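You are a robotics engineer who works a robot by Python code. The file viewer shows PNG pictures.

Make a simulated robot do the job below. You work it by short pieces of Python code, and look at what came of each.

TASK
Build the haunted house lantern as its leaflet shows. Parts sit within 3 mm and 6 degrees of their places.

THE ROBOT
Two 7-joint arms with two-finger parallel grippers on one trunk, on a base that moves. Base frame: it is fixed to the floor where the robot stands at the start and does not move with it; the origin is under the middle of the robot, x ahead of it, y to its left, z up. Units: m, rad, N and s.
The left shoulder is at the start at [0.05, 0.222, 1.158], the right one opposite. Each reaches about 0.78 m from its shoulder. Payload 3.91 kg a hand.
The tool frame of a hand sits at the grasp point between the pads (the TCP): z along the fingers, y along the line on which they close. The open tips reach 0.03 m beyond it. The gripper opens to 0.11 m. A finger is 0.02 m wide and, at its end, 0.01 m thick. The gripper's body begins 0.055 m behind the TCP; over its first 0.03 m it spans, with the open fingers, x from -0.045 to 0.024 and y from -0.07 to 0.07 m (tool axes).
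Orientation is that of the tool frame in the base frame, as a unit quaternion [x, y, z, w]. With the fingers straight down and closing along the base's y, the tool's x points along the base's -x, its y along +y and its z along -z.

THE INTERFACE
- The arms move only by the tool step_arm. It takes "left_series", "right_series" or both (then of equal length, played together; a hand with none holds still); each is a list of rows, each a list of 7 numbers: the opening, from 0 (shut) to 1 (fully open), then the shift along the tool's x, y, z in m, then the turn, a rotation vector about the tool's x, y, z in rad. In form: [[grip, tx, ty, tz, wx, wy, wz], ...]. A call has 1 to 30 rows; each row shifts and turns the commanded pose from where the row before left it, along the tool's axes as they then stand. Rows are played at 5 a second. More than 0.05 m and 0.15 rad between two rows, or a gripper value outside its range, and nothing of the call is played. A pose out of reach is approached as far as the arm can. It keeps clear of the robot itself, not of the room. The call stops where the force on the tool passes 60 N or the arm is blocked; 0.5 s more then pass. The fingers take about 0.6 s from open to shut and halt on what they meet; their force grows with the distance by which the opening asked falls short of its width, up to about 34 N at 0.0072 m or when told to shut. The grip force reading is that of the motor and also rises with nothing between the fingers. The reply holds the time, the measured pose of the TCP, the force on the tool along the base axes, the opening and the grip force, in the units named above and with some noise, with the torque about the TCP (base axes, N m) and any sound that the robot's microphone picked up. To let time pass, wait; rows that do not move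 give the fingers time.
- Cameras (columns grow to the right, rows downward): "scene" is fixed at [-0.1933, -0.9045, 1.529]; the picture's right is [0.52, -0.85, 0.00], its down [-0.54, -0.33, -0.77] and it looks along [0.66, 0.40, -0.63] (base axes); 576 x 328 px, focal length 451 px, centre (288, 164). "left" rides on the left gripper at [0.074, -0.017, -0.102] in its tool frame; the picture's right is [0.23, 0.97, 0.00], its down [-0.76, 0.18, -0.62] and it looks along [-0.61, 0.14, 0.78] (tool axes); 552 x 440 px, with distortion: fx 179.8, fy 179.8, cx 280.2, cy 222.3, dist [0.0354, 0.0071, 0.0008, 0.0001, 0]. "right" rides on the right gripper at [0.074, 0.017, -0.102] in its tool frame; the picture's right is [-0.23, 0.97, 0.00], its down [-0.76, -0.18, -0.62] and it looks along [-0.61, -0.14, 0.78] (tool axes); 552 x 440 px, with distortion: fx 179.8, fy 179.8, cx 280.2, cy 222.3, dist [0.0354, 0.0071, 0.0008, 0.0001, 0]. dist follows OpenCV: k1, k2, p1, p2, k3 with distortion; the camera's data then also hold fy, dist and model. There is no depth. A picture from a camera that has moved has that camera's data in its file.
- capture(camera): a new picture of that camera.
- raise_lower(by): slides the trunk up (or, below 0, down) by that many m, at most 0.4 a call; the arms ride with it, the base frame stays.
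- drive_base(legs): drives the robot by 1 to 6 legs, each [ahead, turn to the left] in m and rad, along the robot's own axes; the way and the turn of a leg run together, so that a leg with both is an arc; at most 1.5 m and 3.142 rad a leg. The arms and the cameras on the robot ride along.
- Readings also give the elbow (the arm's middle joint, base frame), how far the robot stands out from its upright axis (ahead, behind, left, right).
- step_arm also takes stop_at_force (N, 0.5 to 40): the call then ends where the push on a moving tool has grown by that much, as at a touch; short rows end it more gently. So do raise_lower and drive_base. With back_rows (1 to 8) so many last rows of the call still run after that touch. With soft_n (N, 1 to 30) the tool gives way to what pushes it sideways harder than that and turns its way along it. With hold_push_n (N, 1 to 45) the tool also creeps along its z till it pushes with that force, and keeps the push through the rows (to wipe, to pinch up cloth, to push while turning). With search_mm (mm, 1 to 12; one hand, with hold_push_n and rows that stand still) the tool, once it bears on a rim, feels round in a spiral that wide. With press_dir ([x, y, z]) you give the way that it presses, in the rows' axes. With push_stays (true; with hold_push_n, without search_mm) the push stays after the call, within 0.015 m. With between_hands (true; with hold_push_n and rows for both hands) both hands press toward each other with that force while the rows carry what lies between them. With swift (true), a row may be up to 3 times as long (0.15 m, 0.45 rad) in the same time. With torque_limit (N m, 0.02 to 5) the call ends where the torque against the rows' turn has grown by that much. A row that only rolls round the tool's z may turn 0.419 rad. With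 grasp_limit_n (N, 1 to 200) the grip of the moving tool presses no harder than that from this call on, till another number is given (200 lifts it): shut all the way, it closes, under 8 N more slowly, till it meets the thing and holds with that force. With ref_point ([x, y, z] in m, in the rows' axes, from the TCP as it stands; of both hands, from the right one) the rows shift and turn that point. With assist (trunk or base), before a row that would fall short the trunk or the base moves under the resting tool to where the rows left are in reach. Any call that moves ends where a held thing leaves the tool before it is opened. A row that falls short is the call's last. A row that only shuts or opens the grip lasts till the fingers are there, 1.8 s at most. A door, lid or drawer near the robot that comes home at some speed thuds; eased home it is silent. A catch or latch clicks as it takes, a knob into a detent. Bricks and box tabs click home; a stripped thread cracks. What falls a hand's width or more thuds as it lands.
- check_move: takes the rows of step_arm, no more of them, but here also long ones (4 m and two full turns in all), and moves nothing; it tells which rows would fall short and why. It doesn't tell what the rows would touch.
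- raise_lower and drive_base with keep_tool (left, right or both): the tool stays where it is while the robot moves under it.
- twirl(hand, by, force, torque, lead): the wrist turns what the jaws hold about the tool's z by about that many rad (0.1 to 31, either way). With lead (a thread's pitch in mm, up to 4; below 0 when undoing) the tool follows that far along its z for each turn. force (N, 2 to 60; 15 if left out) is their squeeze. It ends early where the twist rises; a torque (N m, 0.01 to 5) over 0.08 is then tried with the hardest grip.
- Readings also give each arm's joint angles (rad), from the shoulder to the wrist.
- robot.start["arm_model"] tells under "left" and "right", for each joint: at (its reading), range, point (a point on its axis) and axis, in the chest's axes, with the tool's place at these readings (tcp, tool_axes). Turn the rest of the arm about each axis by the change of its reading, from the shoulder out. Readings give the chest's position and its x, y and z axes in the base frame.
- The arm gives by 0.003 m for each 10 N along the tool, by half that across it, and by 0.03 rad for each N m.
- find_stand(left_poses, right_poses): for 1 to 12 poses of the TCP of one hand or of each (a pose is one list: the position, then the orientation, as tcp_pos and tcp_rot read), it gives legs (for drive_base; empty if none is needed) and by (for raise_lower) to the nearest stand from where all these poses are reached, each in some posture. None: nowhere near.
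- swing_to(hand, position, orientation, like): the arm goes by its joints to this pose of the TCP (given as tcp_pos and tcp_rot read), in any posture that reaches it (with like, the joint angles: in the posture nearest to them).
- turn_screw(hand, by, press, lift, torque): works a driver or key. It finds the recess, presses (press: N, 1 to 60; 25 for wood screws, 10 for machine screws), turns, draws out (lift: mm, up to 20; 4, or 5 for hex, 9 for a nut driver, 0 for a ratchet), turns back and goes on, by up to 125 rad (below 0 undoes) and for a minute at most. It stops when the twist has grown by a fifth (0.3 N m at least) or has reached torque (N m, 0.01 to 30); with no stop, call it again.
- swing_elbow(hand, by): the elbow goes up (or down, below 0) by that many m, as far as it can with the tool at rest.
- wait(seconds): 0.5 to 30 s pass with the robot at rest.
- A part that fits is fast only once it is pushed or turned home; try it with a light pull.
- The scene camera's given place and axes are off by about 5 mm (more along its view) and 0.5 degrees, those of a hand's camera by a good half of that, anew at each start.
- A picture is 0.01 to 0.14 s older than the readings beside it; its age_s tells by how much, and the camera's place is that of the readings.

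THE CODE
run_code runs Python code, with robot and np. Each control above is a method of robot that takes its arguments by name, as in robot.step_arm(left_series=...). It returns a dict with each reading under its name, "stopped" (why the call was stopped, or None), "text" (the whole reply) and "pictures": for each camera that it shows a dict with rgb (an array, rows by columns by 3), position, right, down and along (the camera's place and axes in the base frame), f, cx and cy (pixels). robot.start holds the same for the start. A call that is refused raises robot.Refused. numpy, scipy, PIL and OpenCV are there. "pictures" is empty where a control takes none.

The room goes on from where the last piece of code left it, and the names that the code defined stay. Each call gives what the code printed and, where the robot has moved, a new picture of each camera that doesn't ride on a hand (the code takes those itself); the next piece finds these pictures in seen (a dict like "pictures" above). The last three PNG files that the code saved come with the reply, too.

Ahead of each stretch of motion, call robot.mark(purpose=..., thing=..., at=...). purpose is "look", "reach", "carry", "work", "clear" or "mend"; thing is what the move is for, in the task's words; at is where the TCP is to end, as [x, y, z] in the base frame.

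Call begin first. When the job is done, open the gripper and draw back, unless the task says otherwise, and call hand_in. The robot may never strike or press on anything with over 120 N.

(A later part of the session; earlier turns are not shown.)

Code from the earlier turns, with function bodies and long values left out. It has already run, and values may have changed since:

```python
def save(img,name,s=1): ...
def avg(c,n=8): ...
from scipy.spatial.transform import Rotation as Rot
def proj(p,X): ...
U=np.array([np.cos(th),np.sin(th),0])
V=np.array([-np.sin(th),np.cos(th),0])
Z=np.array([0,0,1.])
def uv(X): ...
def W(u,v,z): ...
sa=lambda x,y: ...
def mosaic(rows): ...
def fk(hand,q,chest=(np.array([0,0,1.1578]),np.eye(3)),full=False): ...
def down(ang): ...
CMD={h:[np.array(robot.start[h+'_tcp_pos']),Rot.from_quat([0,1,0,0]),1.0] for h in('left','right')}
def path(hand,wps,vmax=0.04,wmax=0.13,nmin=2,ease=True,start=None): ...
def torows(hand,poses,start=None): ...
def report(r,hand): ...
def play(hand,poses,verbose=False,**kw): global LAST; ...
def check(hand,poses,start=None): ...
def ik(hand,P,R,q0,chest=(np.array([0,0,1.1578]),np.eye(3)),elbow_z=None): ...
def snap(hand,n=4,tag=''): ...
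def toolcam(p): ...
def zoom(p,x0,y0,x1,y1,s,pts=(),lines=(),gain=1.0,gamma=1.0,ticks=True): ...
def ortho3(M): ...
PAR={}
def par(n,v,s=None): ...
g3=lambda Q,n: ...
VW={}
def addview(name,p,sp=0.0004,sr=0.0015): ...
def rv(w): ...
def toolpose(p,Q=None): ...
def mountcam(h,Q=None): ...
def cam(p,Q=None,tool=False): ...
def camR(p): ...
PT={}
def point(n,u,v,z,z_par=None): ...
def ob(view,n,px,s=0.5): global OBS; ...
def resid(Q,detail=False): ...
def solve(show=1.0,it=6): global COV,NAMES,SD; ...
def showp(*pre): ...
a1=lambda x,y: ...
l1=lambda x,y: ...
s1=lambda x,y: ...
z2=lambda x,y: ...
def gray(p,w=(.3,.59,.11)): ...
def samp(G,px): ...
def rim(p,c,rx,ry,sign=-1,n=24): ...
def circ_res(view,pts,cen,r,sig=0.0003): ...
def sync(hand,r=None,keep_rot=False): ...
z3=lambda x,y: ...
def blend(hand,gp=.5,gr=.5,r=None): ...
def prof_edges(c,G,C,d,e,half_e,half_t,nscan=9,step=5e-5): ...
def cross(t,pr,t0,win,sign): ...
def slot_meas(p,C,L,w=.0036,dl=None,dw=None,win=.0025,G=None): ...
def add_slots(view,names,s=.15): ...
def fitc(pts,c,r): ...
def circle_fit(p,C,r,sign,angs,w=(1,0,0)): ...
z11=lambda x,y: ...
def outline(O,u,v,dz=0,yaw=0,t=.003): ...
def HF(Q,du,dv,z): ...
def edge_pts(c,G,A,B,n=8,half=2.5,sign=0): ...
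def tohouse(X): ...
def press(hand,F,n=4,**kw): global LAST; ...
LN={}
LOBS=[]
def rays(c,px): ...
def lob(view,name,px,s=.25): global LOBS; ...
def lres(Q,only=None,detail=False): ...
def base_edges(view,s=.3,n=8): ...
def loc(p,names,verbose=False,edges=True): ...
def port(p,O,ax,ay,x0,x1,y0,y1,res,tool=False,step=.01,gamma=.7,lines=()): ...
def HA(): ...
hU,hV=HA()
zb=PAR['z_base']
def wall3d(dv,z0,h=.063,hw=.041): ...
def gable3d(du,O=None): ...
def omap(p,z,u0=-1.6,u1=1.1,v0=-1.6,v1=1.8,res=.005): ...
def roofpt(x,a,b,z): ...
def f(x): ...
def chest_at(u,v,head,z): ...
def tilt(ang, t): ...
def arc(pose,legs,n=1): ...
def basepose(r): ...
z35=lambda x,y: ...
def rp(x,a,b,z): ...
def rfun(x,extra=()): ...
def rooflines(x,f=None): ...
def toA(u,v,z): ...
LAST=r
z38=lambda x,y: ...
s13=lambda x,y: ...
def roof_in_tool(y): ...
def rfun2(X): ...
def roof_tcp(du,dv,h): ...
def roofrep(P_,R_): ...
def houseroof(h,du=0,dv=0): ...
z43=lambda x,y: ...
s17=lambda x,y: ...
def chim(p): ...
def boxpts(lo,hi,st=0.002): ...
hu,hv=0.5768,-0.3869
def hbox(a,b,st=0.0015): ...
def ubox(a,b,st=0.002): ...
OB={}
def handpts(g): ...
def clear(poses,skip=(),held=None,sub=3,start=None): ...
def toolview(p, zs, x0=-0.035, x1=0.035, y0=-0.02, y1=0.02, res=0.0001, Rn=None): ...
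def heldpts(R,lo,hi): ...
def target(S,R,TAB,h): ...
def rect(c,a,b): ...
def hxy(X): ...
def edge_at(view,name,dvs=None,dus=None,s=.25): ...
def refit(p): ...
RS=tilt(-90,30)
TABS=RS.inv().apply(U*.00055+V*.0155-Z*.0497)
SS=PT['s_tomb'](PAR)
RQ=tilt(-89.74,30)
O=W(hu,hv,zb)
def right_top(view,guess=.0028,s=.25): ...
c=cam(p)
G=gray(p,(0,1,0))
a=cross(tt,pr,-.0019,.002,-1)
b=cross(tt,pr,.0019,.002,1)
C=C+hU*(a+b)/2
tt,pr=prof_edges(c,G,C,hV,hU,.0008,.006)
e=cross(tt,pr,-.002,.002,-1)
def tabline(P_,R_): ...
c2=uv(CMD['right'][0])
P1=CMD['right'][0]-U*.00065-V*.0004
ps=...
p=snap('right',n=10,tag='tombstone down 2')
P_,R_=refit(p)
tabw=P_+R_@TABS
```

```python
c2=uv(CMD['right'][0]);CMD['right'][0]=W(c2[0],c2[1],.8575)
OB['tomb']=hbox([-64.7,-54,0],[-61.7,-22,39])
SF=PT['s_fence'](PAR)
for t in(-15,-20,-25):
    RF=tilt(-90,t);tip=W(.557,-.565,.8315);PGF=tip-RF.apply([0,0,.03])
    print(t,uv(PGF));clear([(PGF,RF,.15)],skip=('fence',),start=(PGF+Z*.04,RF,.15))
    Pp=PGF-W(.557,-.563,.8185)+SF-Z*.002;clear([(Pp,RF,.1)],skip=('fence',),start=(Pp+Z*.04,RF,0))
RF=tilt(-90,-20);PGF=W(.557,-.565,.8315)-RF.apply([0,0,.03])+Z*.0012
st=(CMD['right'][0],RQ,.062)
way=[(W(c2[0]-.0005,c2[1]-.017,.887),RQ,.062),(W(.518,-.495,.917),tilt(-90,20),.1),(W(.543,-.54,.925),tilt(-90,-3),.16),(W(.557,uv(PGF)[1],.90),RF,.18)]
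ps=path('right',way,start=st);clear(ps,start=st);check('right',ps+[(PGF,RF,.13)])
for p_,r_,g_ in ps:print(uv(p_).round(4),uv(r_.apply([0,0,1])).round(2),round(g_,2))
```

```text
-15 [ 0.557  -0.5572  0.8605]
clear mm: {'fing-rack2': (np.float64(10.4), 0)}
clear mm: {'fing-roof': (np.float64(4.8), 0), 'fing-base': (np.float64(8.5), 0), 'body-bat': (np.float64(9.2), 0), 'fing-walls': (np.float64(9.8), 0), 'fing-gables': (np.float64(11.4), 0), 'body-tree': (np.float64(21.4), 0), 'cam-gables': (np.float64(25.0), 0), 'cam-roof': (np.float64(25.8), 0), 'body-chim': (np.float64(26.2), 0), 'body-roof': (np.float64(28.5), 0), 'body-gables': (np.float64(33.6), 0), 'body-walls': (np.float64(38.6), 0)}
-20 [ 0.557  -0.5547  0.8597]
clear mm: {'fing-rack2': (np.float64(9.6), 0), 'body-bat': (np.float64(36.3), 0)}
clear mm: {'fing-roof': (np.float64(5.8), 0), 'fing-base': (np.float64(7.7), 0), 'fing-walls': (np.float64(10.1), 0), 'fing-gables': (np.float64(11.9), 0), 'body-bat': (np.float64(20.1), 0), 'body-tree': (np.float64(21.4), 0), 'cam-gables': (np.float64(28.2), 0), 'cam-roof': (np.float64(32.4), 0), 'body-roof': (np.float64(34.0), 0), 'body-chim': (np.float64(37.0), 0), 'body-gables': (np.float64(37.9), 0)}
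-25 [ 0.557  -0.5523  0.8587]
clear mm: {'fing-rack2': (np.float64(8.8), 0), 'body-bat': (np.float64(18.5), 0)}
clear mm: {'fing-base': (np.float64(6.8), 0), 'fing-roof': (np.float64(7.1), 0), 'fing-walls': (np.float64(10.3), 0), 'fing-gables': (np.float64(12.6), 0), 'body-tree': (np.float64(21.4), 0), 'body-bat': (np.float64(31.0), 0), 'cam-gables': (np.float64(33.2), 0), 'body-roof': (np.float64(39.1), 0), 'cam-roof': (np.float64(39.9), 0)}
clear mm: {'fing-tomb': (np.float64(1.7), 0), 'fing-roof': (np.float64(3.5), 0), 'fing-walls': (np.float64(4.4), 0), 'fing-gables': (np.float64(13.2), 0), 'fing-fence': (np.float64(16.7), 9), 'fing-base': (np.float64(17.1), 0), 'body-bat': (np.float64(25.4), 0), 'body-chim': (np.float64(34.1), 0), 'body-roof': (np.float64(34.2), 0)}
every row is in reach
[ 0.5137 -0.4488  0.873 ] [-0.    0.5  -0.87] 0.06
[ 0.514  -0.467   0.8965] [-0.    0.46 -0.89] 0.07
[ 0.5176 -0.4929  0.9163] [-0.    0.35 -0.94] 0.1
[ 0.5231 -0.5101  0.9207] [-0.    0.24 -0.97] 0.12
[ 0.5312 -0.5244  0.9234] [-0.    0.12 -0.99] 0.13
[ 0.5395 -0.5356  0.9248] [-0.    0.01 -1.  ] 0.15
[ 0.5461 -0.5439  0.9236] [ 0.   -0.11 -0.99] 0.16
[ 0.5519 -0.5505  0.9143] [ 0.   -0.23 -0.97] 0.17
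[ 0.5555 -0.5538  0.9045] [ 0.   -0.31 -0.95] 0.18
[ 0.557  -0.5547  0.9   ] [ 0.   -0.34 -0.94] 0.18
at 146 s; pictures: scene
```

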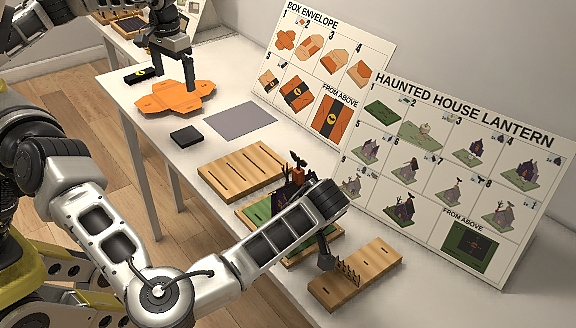

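```python
RF=tilt(-90,-22);PGF=W(.557,-.565,.8315)-RF.apply([0,0,.03])+Z*.0012
robot.mark(purpose='clear',thing='tombstone',at=list(map(float,W(c2[0],c2[1]-.02,.892))))
P0=CMD['right'][0].copy()
r=play('right',[(P0,RQ,.068)]*2)
p=snap('right',n=10,tag='tombstone released');addview('R71',p,.001,.003)
PAR.update({'R71'+k:PAR['R70'+k] for k in('.tx','.ty','.tz','.rx','.ry','.rz')})
base_edges('R71');right_top('R71',0.0);P_,R_=refit(p)
save(port(p,O,hU,hV,-.09,-.03,-.08,0,.0001,gamma=.55,step=.005,lines=[hxy(rect(SS,.00185,.0075))]+[hxy(LN[k](PAR)) for k in('near','right')]),'a.png')
save(zoom(p,250,140,310,230,10,gamma=.55),'b.png')
```

```text
right t 146.9 uvz [ 0.5132 -0.4398  0.8549] err mm [-0.9  1.4 -2.6] rot err deg [0.08 0.04 0.08] F [-0.9 -0.7 -0.2] T [-0.01 -0.05 -0.01] w 0.0077 gf 0.1 stopped None
["right joints allow a turn about the tool's z of: [1.222, -4.712]"]
-0.1 0.16 -0.2 -0.29 -0.21 -0.06 -0.09 -0.09 
R71 rms 0.53 max 1.28 sigma dev mm [-0.19 -1.45  0.59] deg [-0.02  0.06 -0.18]
at 147 s; pictures: scene, a.png, b.png
```

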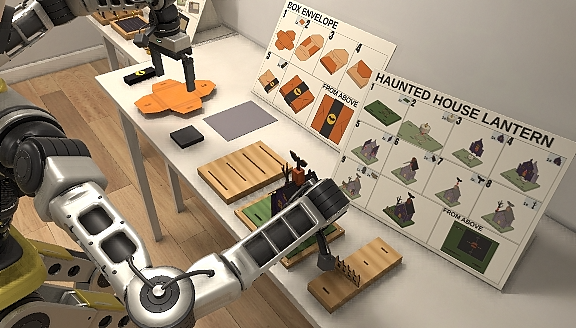

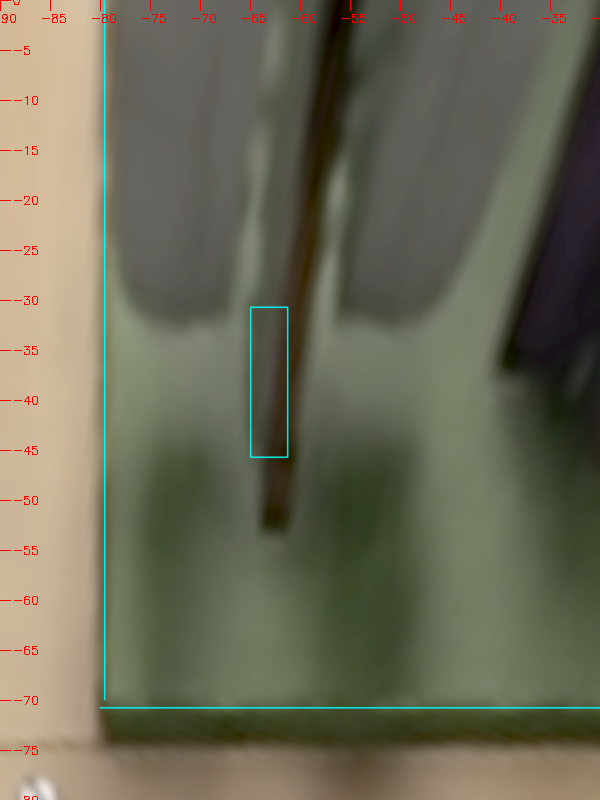

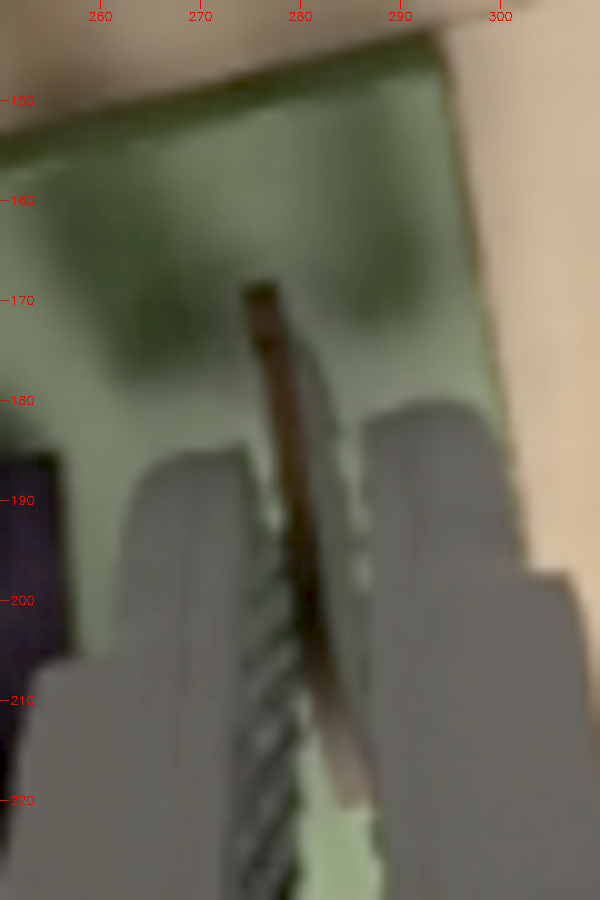

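```python
blend('right',.3,.5);c2=uv(CMD['right'][0])+np.array([.0004,0,0])
way=[(W(c2[0],c2[1]-.019,.890),RQ,.068),(W(.517,-.495,.917),tilt(-90,20),.1),(W(.543,-.54,.925),tilt(-90,-4),.16),(W(.557,uv(PGF)[1],.90),RF,.18)]
ps=path('right',way);clear(ps)
robot.mark(purpose='reach',thing='fence',at=list(map(float,PGF)))
r=play('right',ps)
p=snap('right',n=10,tag='over fence');addview('R72',p)
save(p['rgb'],'a.png',2)
a=port(p,W(0,0,.8185),U,V,.53,.585,-.61,-.515,.0001,gamma=.7,step=.005)
b=port(p,W(0,0,.8535),U,V,.53,.585,-.61,-.515,.0001,gamma=.7,step=.005)
save(mosaic([[a,b]]),'b.png')
```

```text
clear mm: {'fing-tomb': (np.float64(2.2), 0), 'fing-roof': (np.float64(2.9), 0), 'fing-walls': (np.float64(4.0), 0), 'fing-gables': (np.float64(12.9), 0), 'fing-base': (np.float64(16.7), 0), 'fing-fence': (np.float64(16.7), 9), 'body-bat': (np.float64(25.2), 0), 'body-roof': (np.float64(33.7), 0), 'body-chim': (np.float64(33.8), 0)}
right t 149.5 uvz [ 0.5572 -0.5534  0.899 ] err mm [ 0.2  0.4 -1. ] rot err deg [-0.04 -0.23 -0.14] F [-0.1  0.8 -0.3] T [-0.01 -0.01  0.03] w 0.0197 gf 0.0 stopped None
["right joints allow a turn about the tool's z of: [1.047, -4.712]"]
at 150 s; pictures: scene, a.png, b.png
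```

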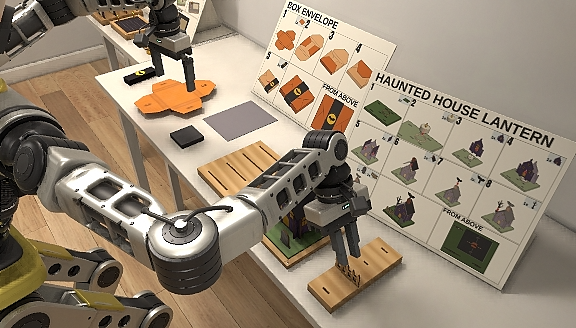

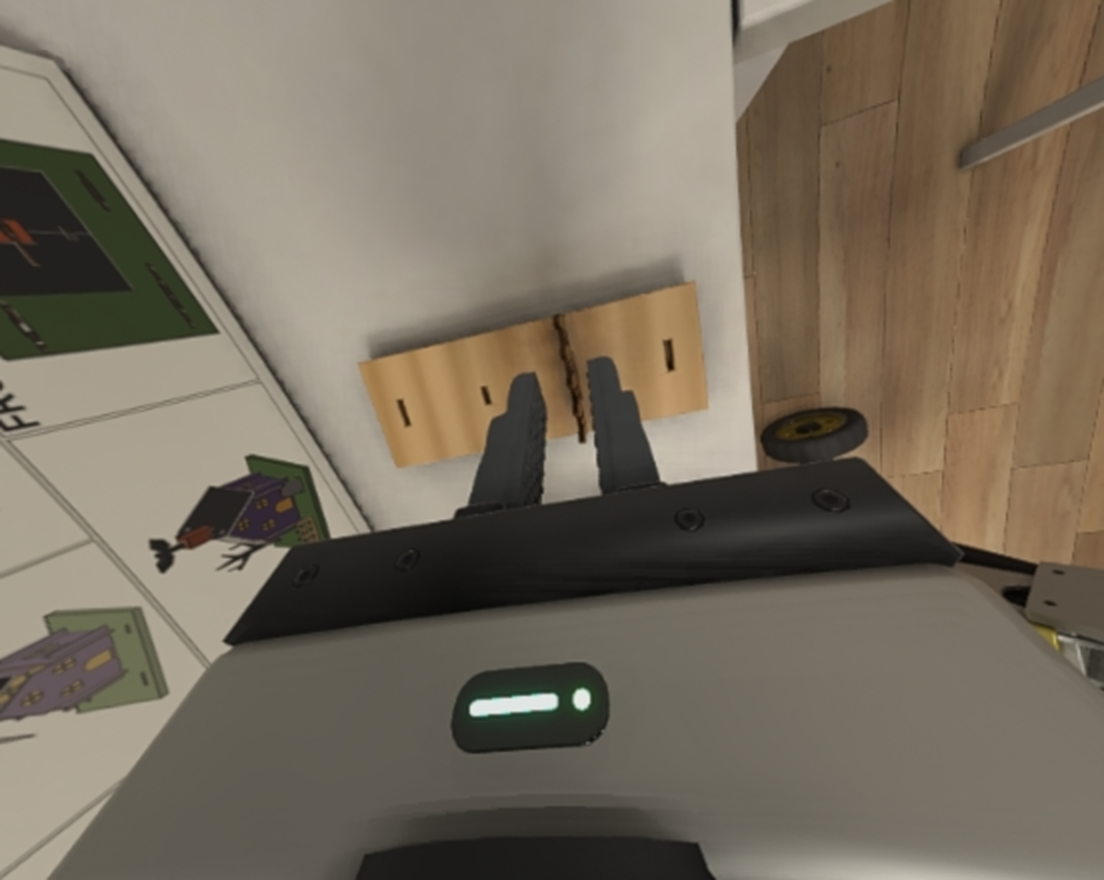

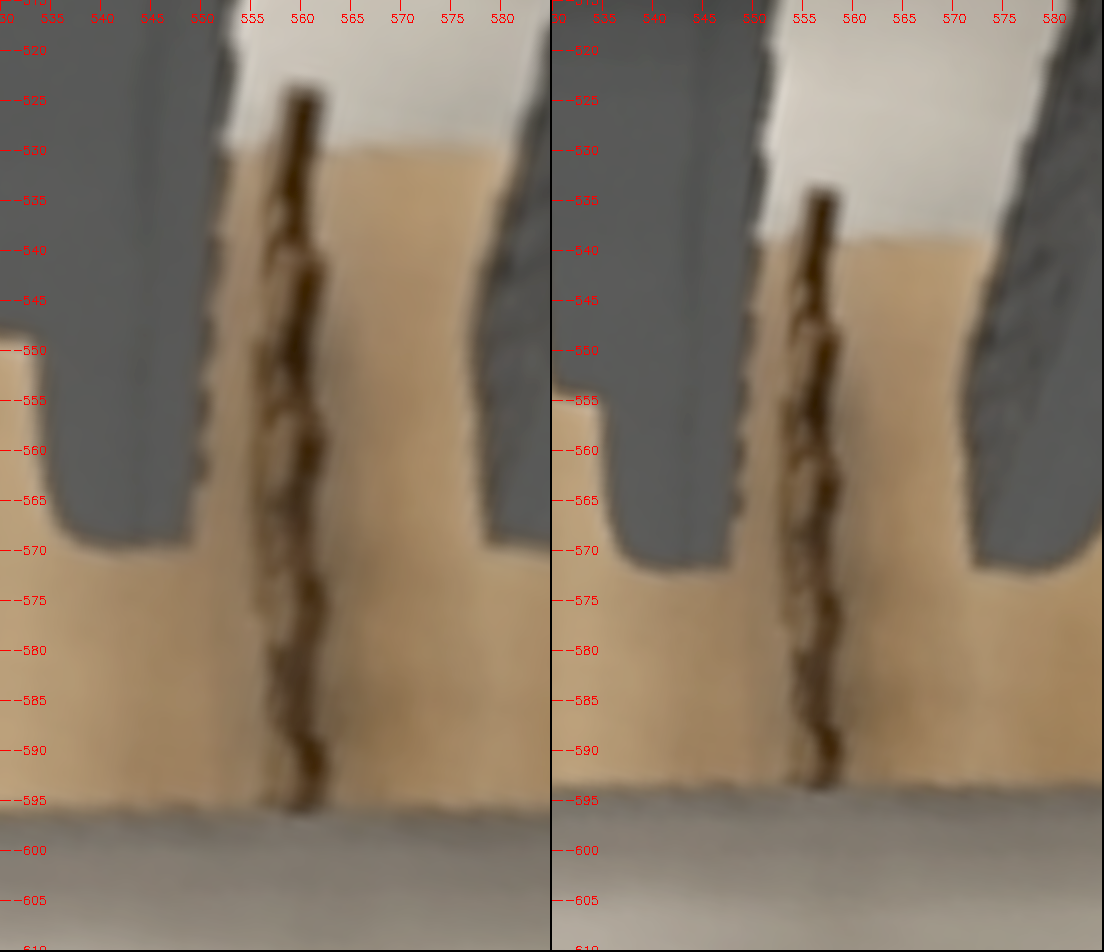

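```python
RF2=tilt(-89.6,-22)
ps=path('right',[(PGF,RF2,.13)],vmax=.02)
r=play('right',ps)
p=snap('right',n=10,tag='at fence');addview('R73',p)
zt=uv(np.array(r['right_tcp_pos']))[2]
save(mosaic([toolview(p,[.8185-zt,.8535-zt],x0=-.05,x1=.035,y0=-.015,y1=.015,Rn=tilt(-90,-22))]),'a.png')
s=avg('scene',12);s['hand']='scene';addview('S26',s)
save(zoom(s,265,190,400,315,8,gamma=.8),'b.png')
```

```text
right t 151.2 uvz [ 0.5564 -0.5523  0.8592] err mm [-0.6  1.5 -1.3] rot err deg [ 0.   -0.29 -0.01] F [-0.4 -0.1  0.4] T [0.02 0.01 0.02] w 0.0141 gf 0.1 stopped None
["right joints allow a turn about the tool's z of: [1.047, -4.887]"]
at 151 s; pictures: scene, a.png, b.png
```

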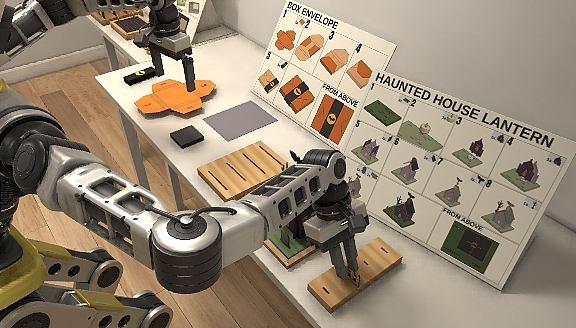

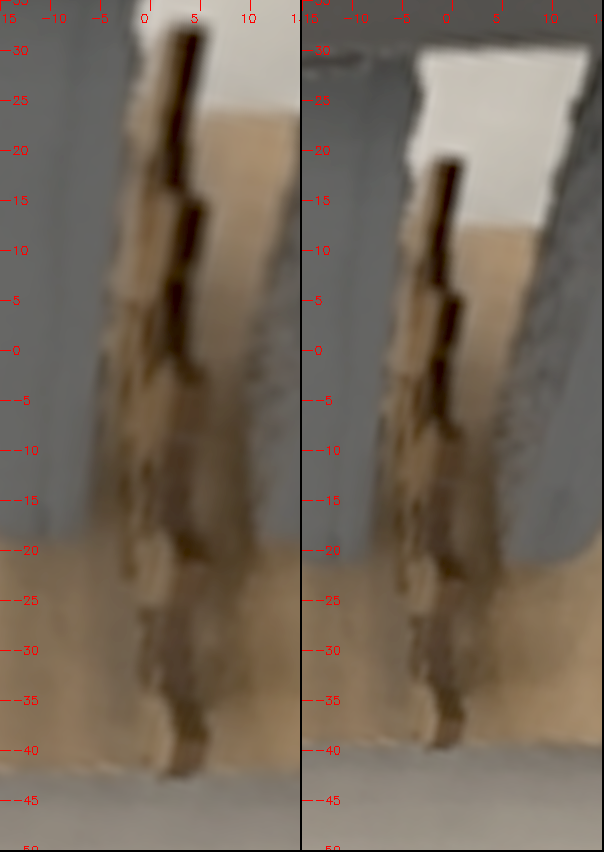

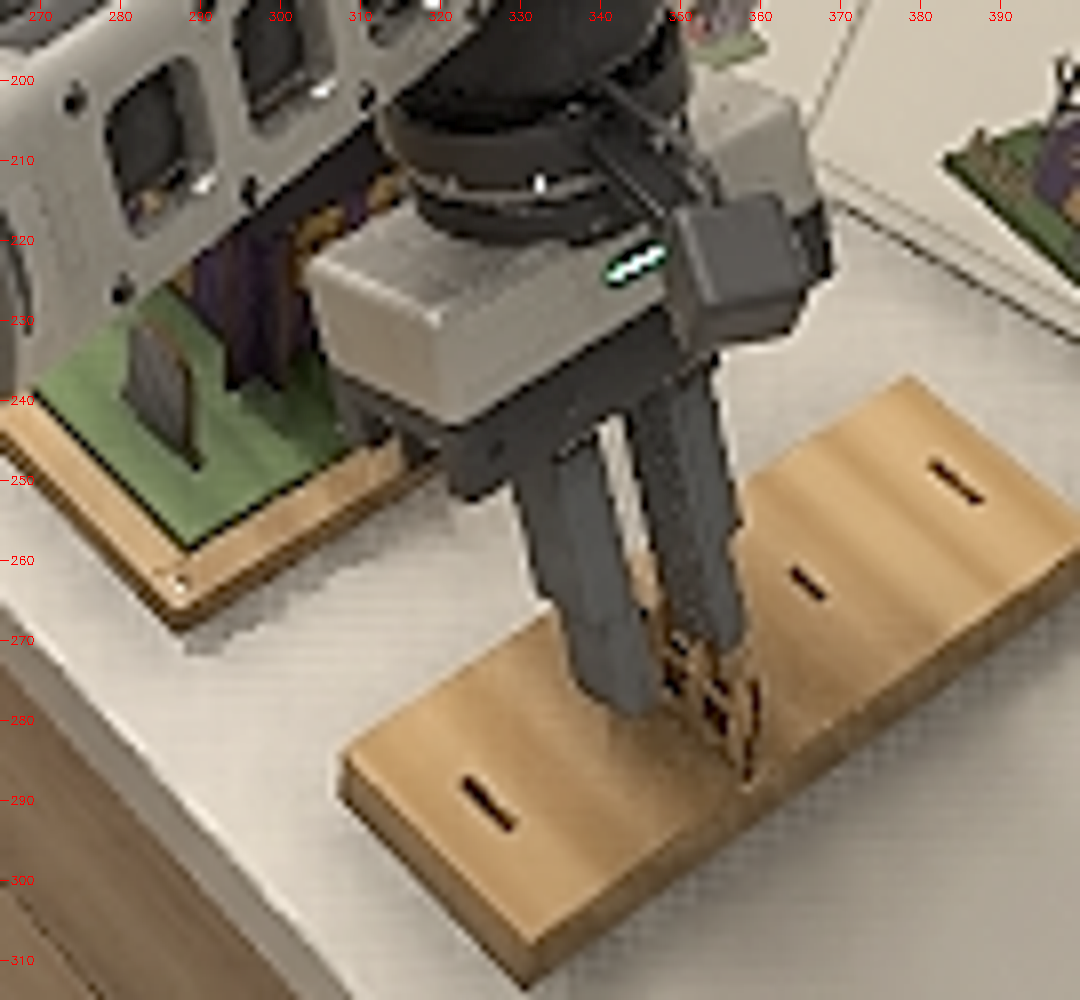

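```python
PGF2=PGF-U*.0005
r=play('right',[(PGF2,RF2,0.0)]*2)
zt=uv(np.array(r['right_tcp_pos']))[2]
pg=snap('right',n=8,tag='fence gripped');addview('R74',pg)
robot.mark(purpose='carry',thing='fence',at=list(map(float,SF+V*.0093+Z*.039)))
ps=[(PGF2+Z*d,RF2,0.0) for d in(.002,.005,.010,.017,.024)]
r=play('right',ps)
p=snap('right',n=10,tag='fence lifted');addview('R75',p)
Rn=tilt(-90,-22)
save(mosaic([toolview(pg,[.8535-zt],x0=-.05,x1=.035,y0=-.015,y1=.015,Rn=Rn)+toolview(p,[.8535-zt,.8205-zt,.8185-zt-.024],x0=-.05,x1=.035,y0=-.015,y1=.015,Rn=Rn)]),'a.png')
s=avg('scene',12);s['hand']='scene';addview('S27',s)
save(port(s,W(.557,-.563,.8185),-V,Z,-.045,.045,-.015,.07,.0001,gamma=.7),'b.png')
```

```text
right t 152.0 uvz [ 0.5562 -0.5523  0.8593] err mm [-0.3  1.5 -1.2] rot err deg [-0.04 -0.15 -0.13] F [-0.6  1.3 -0.4] T [-0.03  0.01  0.02] w 0.0025 gf 34.3 stopped None
["right joints allow a turn about the tool's z of: [1.047, -4.712]"]
right t 153.5 uvz [ 0.5569 -0.5542  0.8846] err mm [ 0.4 -0.4  0.1] rot err deg [ 0.   -0.29 -0.01] F [ 0.6 -0.2 -0.3] T [ 0.03  0.02 -0.01] w 0.0025 gf 34.1 stopped None
["right joints allow a turn about the tool's z of: [1.047, -4.712]"]
at 153 s; pictures: scene, a.png, b.png
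```

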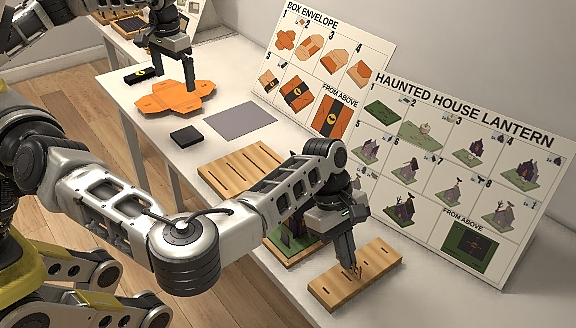

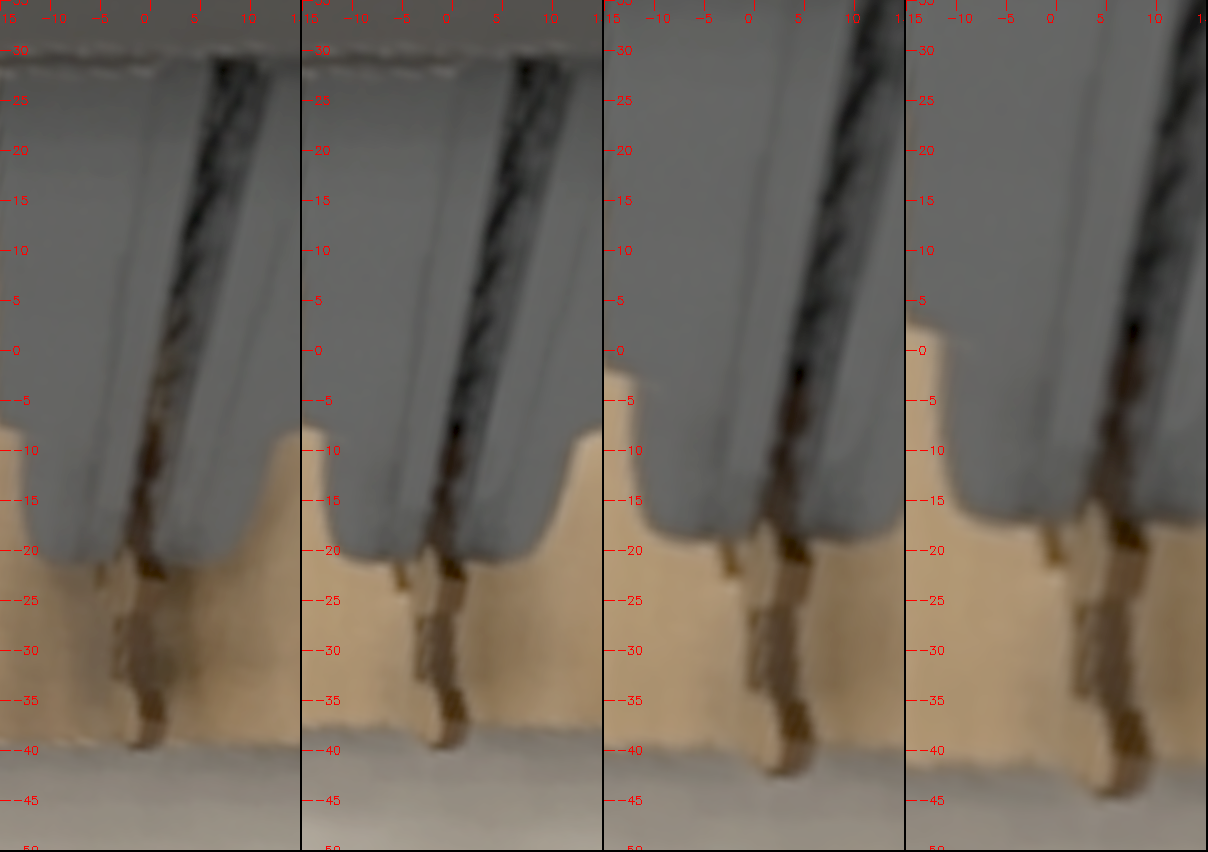

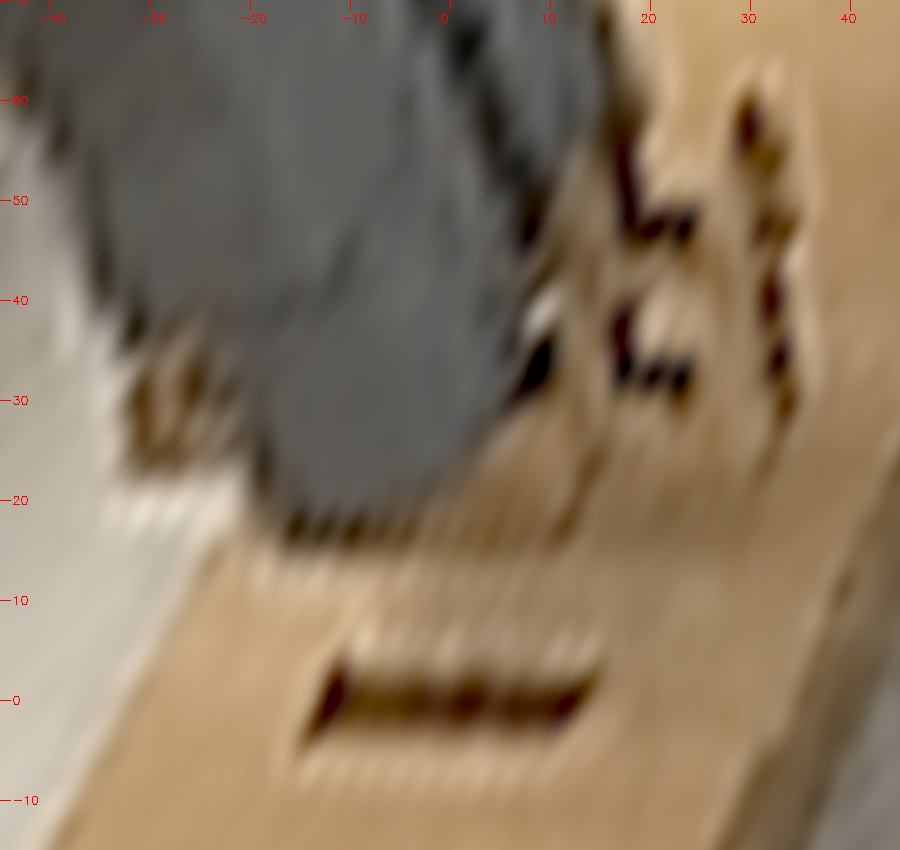

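```python
TABF=Rn.inv().apply(U*.00015-V*.0093-Z*.0476)
HFc=np.r_[heldpts(Rn,[-.0014,-.022,-.0476],[.0017,.0035,-.039]),heldpts(Rn,[-.0014,-.042,-.039],[.0017,.0235,-.005])]
RFp=tilt(-89.68,-22)
PH=target(SF,RFp,TABF,.0065)+U*.0005-V*.0003;print(uv(SF),uv(PH))
ph=uv(PH)
for way in ([(W(.53,-.535,.925),RFp,0),(W(.484,-.46,.95),RFp,0),(W(.480,-.37,.945),RFp,0),(W(.497,-.322,.915),RFp,0),(W(ph[0]-.002,ph[1],ph[2]+.015),RFp,0),(PH,RFp,0)],
            [(W(.54,-.545,.935),RFp,0),(W(.508,-.47,.985),RFp,0),(W(.502,-.38,.982),RFp,0),(W(.508,-.324,.94),RFp,0),(W(ph[0]-.001,ph[1],ph[2]+.015),RFp,0),(PH,RFp,0)]):
    ps=path('right',way);print(len(ps));clear(ps,skip=('fence',),held=HFc);check('right',ps+[(PH-Z*.016,RFp,0)])
```

```text
[ 0.5134 -0.3292  0.8146] [ 0.5137 -0.3202  0.8687]
11
clear mm: {'held-base': (np.float64(6.5), 10), 'fing-roof': (np.float64(8.4), 9), 'body-bat': (np.float64(11.8), 3), 'fing-walls': (np.float64(13.9), 10), 'fing-gables': (np.float64(17.0), 10), 'held-walls': (np.float64(20.0), 10), 'held-roof': (np.float64(20.4), 9), 'body-tree': (np.float64(21.5), 10), 'fing-base': (np.float64(22.6), 10), 'held-rack2': (np.float64(23.6), 0), 'body-chim': (np.float64(28.8), 4), 'held-gables': (np.float64(29.5), 10), 'body-gables': (np.float64(37.9), 4), 'fing-rack2': (np.float64(39.7), 0), 'cam-gables': (np.float64(39.8), 10)}
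every row is in reach
12
clear mm: {'held-base': (np.float64(6.5), 11), 'fing-roof': (np.float64(7.9), 10), 'fing-walls': (np.float64(13.9), 11), 'fing-gables': (np.float64(17.0), 11), 'held-roof': (np.float64(19.8), 10), 'held-walls': (np.float64(20.0), 11), 'body-tree': (np.float64(21.5), 11), 'fing-base': (np.float64(22.6), 11), 'held-rack2': (np.float64(24.3), 0), 'body-bat': (np.float64(24.4), 10), 'held-gables': (np.float64(29.5), 11), 'cam-gables': (np.float64(39.8), 11)}
every row is in reach
at 153 s; pictures: scene
```

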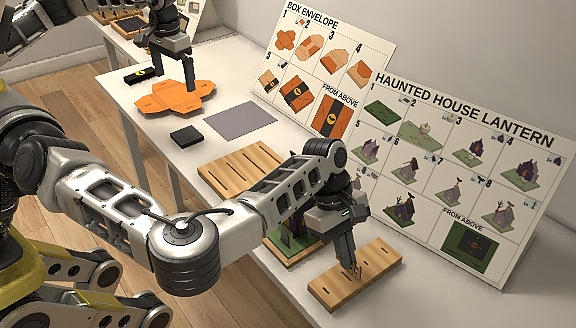

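```python
P_=np.array(LAST['right_tcp_pos']);R_=Rot.from_quat(LAST['right_tcp_rot'])
def boxlines(lo,hi):
    import itertools
    C=np.array(list(itertools.product(*zip(lo,hi))));L=[]
    for i in range(8):
        for j in range(i):
            if (C[i]!=C[j]).sum()==1:L.append(proj(cam(s),P_+R_.apply(C[[i,j]])))
    return L
save(zoom(s,280,150,390,290,8,gamma=.8,lines=boxlines([-.045,-.07,-.085],[.024,.07,-.055])+boxlines([-.05,-.07,-.125],[.05,.07,-.085])),'a.png')
```

```text
at 153 s; pictures: a.png
```

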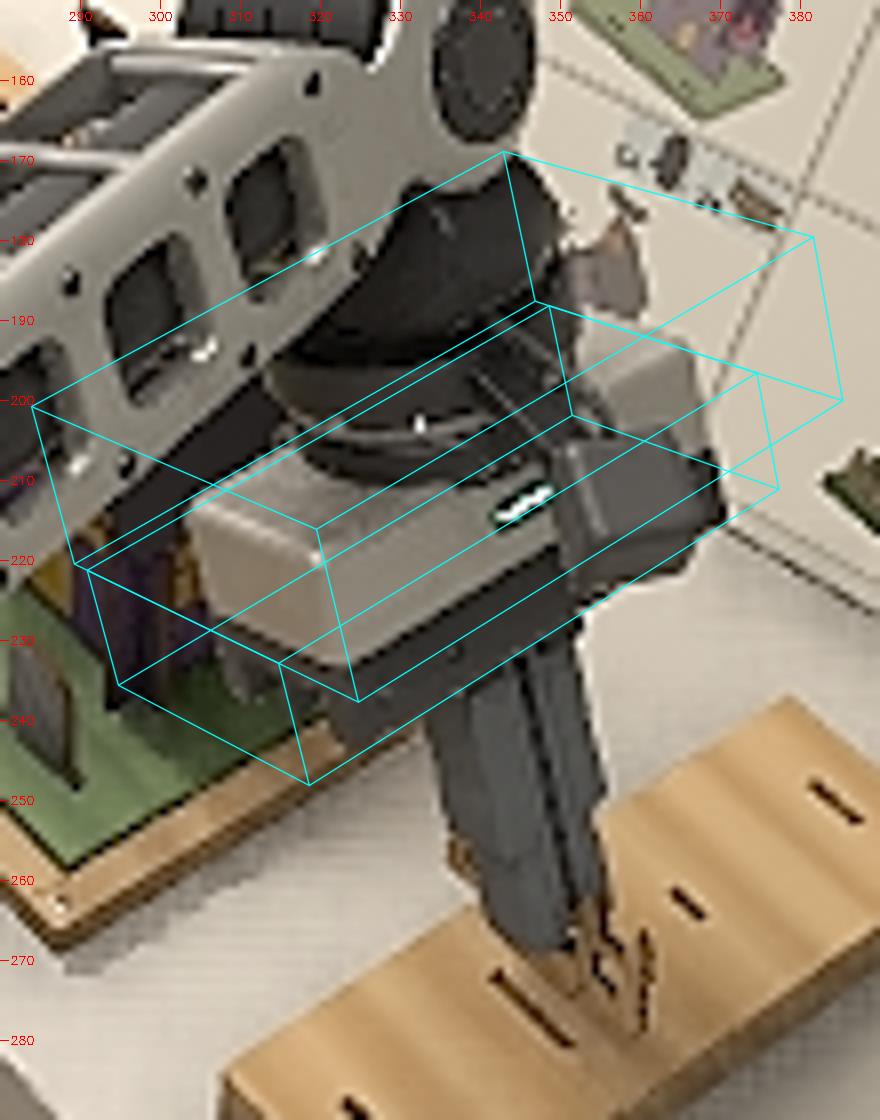

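```python
way=[(W(.54,-.545,.933),RFp,0),(W(.507,-.47,.978),RFp,0),(W(.501,-.38,.975),RFp,0),(W(.507,-.324,.935),RFp,0),(W(ph[0]-.001,ph[1],ph[2]+.015),RFp,0),(PH,RFp,0)]
ps=path('right',way);ps+=[ps[-1]];clear(ps,skip=('fence',),held=HFc)
r=play('right',ps)
print('elbow',uv(np.array(r['right_elbow'])))
p=snap('right',n=10,tag='fence over slot');addview('R76',p,.001,.003)
save(p['rgb'],'a.png',2)
P_,R_=loc(p,[])
tabw=P_+R_@TABF;print('tab - slot',uv(tabw-SF)*1e3,' rot err',np.degrees(uv((Rot.from_matrix(R_)*RFp.inv()).as_rotvec())))
save(port(p,O,hU,hV,-.095,.06,-.08,.11,.00018,gamma=.6,step=.01,lines=[hxy(rect(SF,.00185,.0125))]+[hxy(LN[k](PAR)) for k in('near','right','far','left')]),'b.png')
```

```text
clear mm: {'held-base': (np.float64(6.5), 11), 'fing-roof': (np.float64(7.9), 10), 'fing-walls': (np.float64(13.9), 11), 'fing-gables': (np.float64(17.0), 12), 'body-bat': (np.float64(18.1), 4), 'held-roof': (np.float64(19.8), 10), 'held-walls': (np.float64(20.0), 11), 'body-tree': (np.float64(21.5), 11), 'fing-base': (np.float64(22.6), 11), 'held-rack2': (np.float64(24.2), 0), 'held-gables': (np.float64(29.5), 11), 'cam-gables': (np.float64(39.8), 11)}
right t 157.7 uvz [ 0.5148 -0.32    0.8667] err mm [ 1.1  0.2 -2. ] rot err deg [ 0.   -0.29  0.07] F [-0.5  0.1  0. ] T [-0.01  0.01  0.02] w 0.0025 gf 33.7 stopped None
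["right joints allow a turn about the tool's z of: [0.349, -5.585]"]
elbow [ 0.3752 -0.4407  1.2078]
R76 {'far': 2, 'near': 6, 'left': 4, 'right': 2} rms 0.37 max 0.92 sigma dev mm [-1.32  0.1   1.05] deg [-0.   -0.01 -0.09]
tab - slot [ 0.4701 -0.0053  5.5198]  rot err [-0.0035 -0.2941 -0.0139]
at 158 s; pictures: scene, a.png, b.png
```

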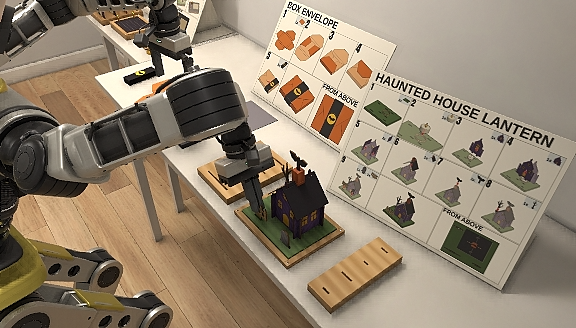

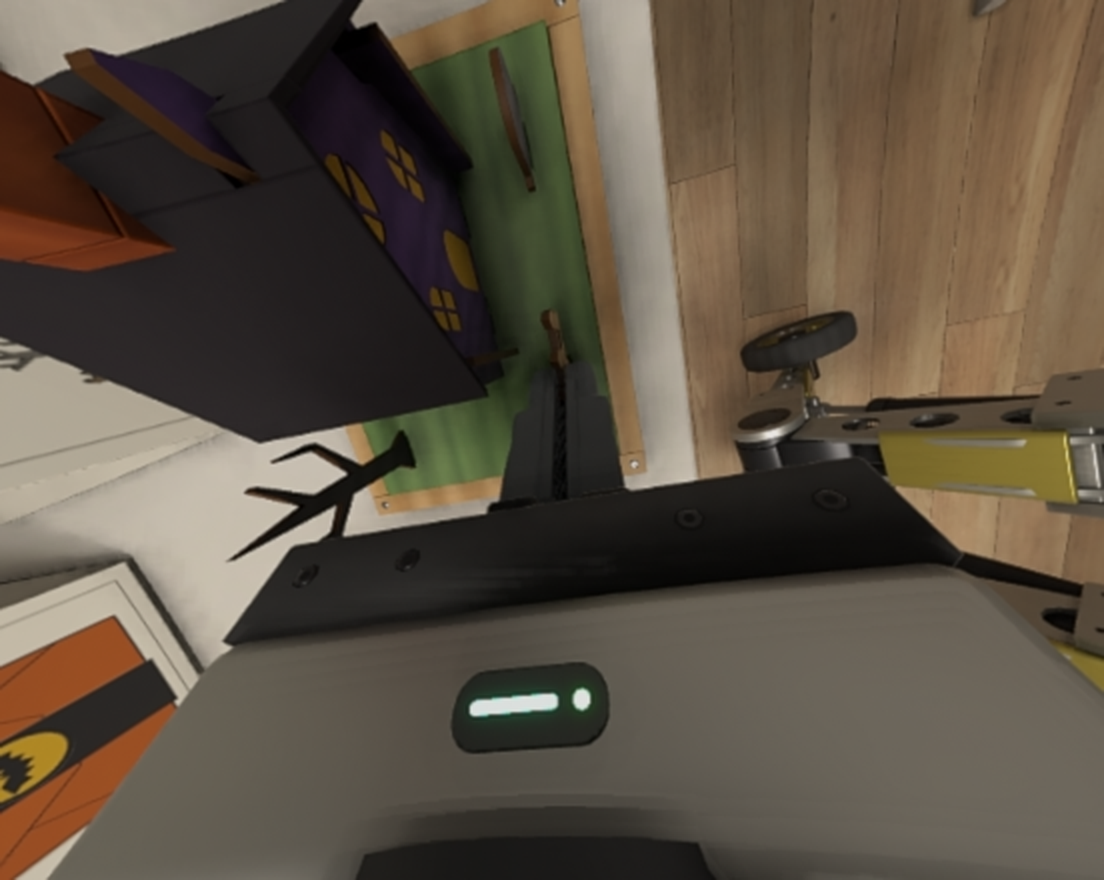

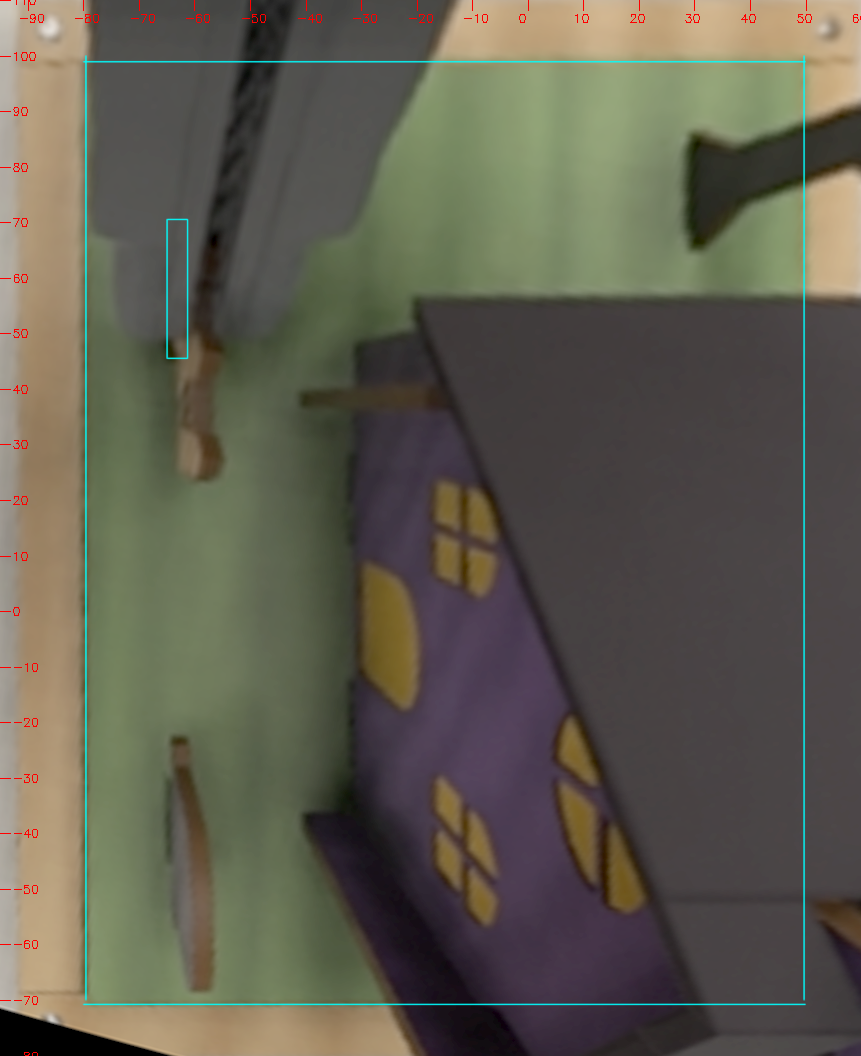

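```python
def fline(P_,R_):
    return proj(cam(p),[P_+R_@Rn.inv().apply(U*du+V*dv+Z*dz) for du,dv,dz in((-.00135,0,-.0476),(-.00135,-.0205,-.0476),(-.00135,-.0215,-.0393),(-.00135,-.0418,-.0393),(-.00135,-.0418,-.012),(-.00135,-.0378,-.0058),(.00165,-.0378,-.0058))])
save(mosaic([[zoom(p,266,150,292,190,24,gamma=.6,lines=[proj(cam(p),rect(SF,.00185,.0125)),fline(P_,R_)]),zoom(p,266,150,292,190,24,gamma=.6)]]),'a.png')
s=avg('scene',12);s['hand']='scene';addview('S28',s)
save(mosaic([[zoom(s,240,190,300,250,11,gamma=.7),port(s,SF,-hV,Z,-.045,.045,-.015,.06,.00015,gamma=.7)]]),'b.png')
```

```text
at 158 s; pictures: a.png, b.png
```

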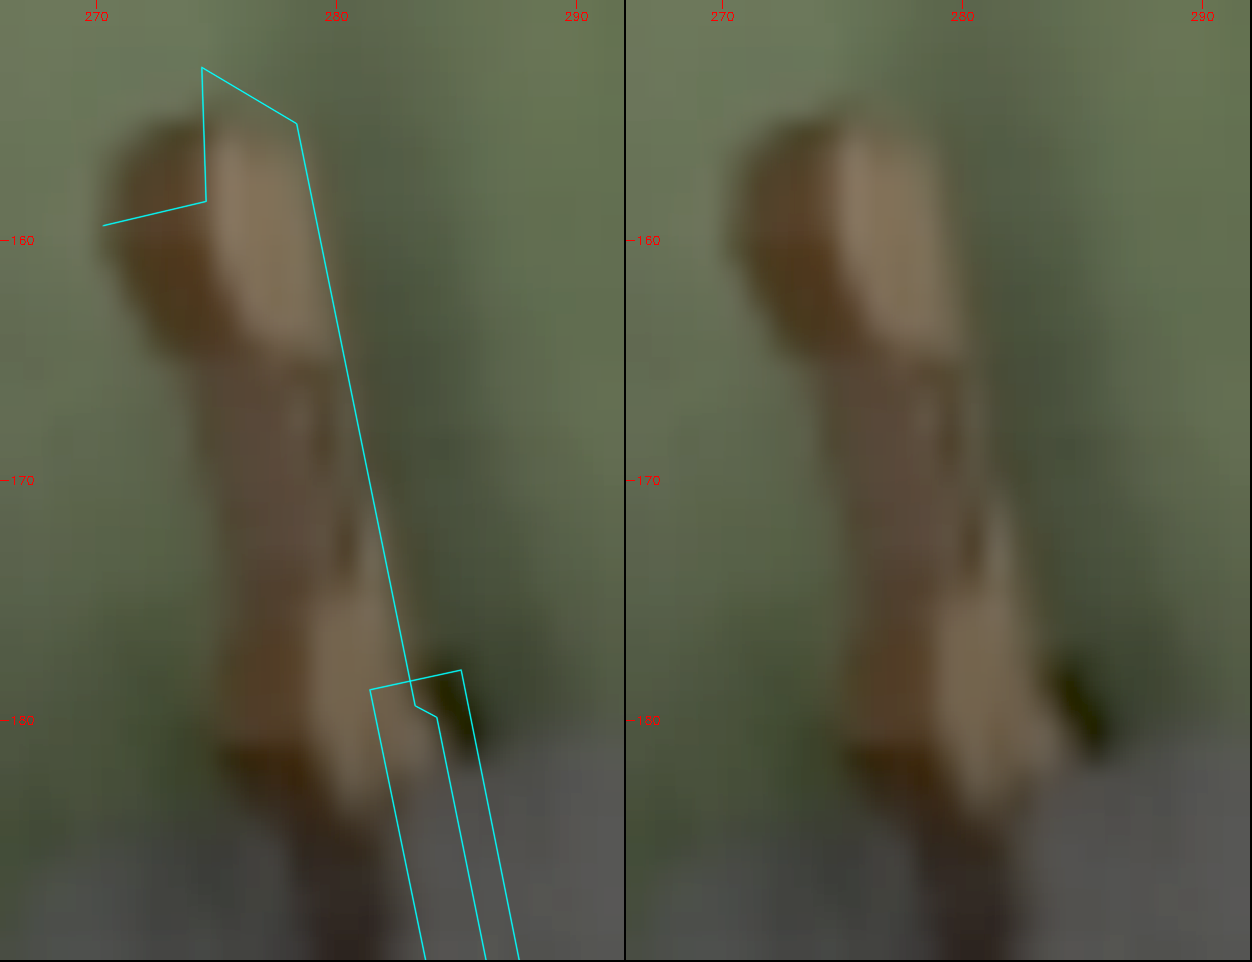

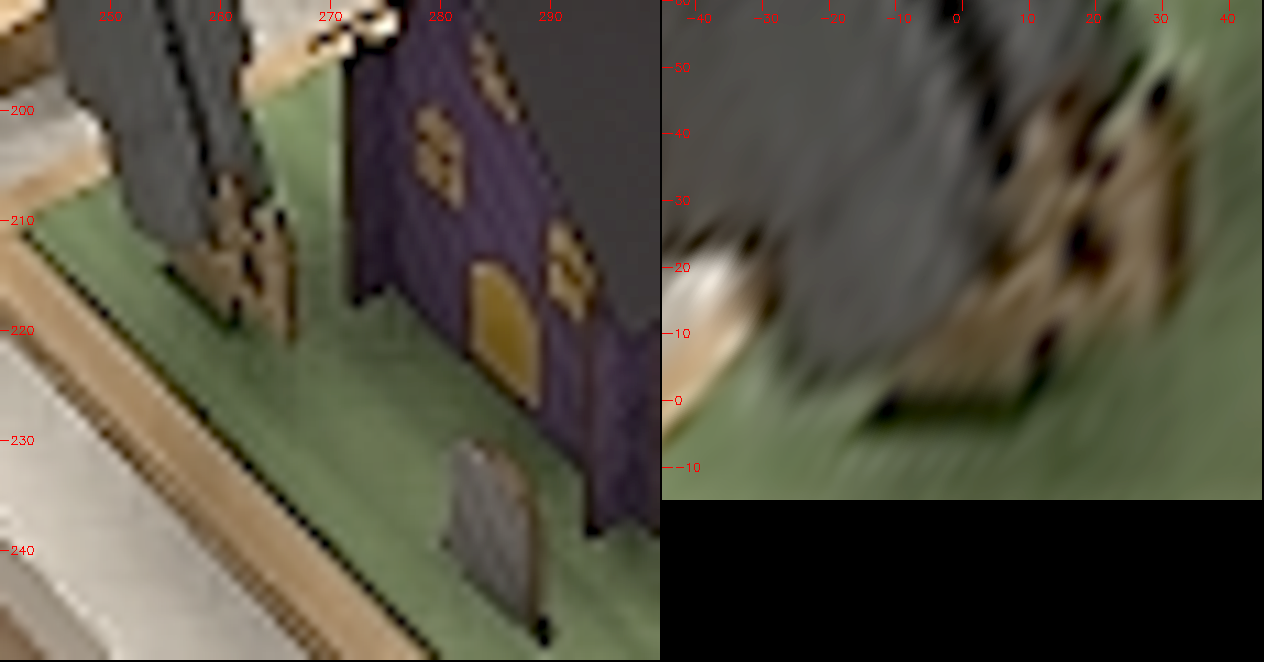

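```python
P1=CMD['right'][0]-U*.00035
ps=[(P1-Z*d,RFp,0.0) for d in(.001,.0025,.004,.006,.008,.010,.012,.0135,.015,.0165,.018,.019)]
r=play('right',ps,stop_at_force=6)
p=snap('right',n=10,tag='fence down');addview('R77',p,.001,.003)
P_,R_=loc(p,[])
tabw=P_+R_@TABF;print('tab - slot',uv(tabw-SF)*1e3,' rot err',np.degrees(uv((Rot.from_matrix(R_)*RFp.inv()).as_rotvec())))
save(mosaic([[zoom(p,266,150,292,190,24,gamma=.6,lines=[proj(cam(p),rect(SF,.00185,.0125)),fline(P_,R_)]),zoom(p,266,150,292,190,24,gamma=.6)]]),'a.png')
s=avg('scene',12);s['hand']='scene';addview('S29',s)
save(mosaic([[zoom(s,240,190,300,250,11,gamma=.7),port(s,SF,-hV,Z,-.045,.045,-.015,.06,.00015,gamma=.7)]]),'b.png')
```

```text
right t 160.3 uvz [ 0.5131 -0.3194  0.8549] err mm [-0.3  0.8  5.2] rot err deg [ 0.   -0.29  0.07] F [-0.7 -1.6  1.1] T [0.01 0.   0.  ] w 0.0025 gf 34.2 stopped stopped in row 11 (right hand): the force on the tool changed by as much as was asked; the commanded pose now lies on the row's line, as far along as the tool got
["right joints allow a turn about the tool's z of: [0.349, -5.585]", "stopped in row 11 (right hand): the force on the tool changed by as much as was asked; the commanded pose now lies on the row's line, as far along as the tool got"]
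R77 {'far': 2, 'near': 5, 'left': 4, 'right': 1} rms 0.32 max 0.84 sigma dev mm [ 0.06 -0.32  0.13] deg [-0.03  0.02 -0.05]
tab - slot [ 0.0923  0.157  -7.1907]  rot err [-0.0264 -0.269   0.026 ]
at 160 s; pictures: scene, a.png, b.png
```

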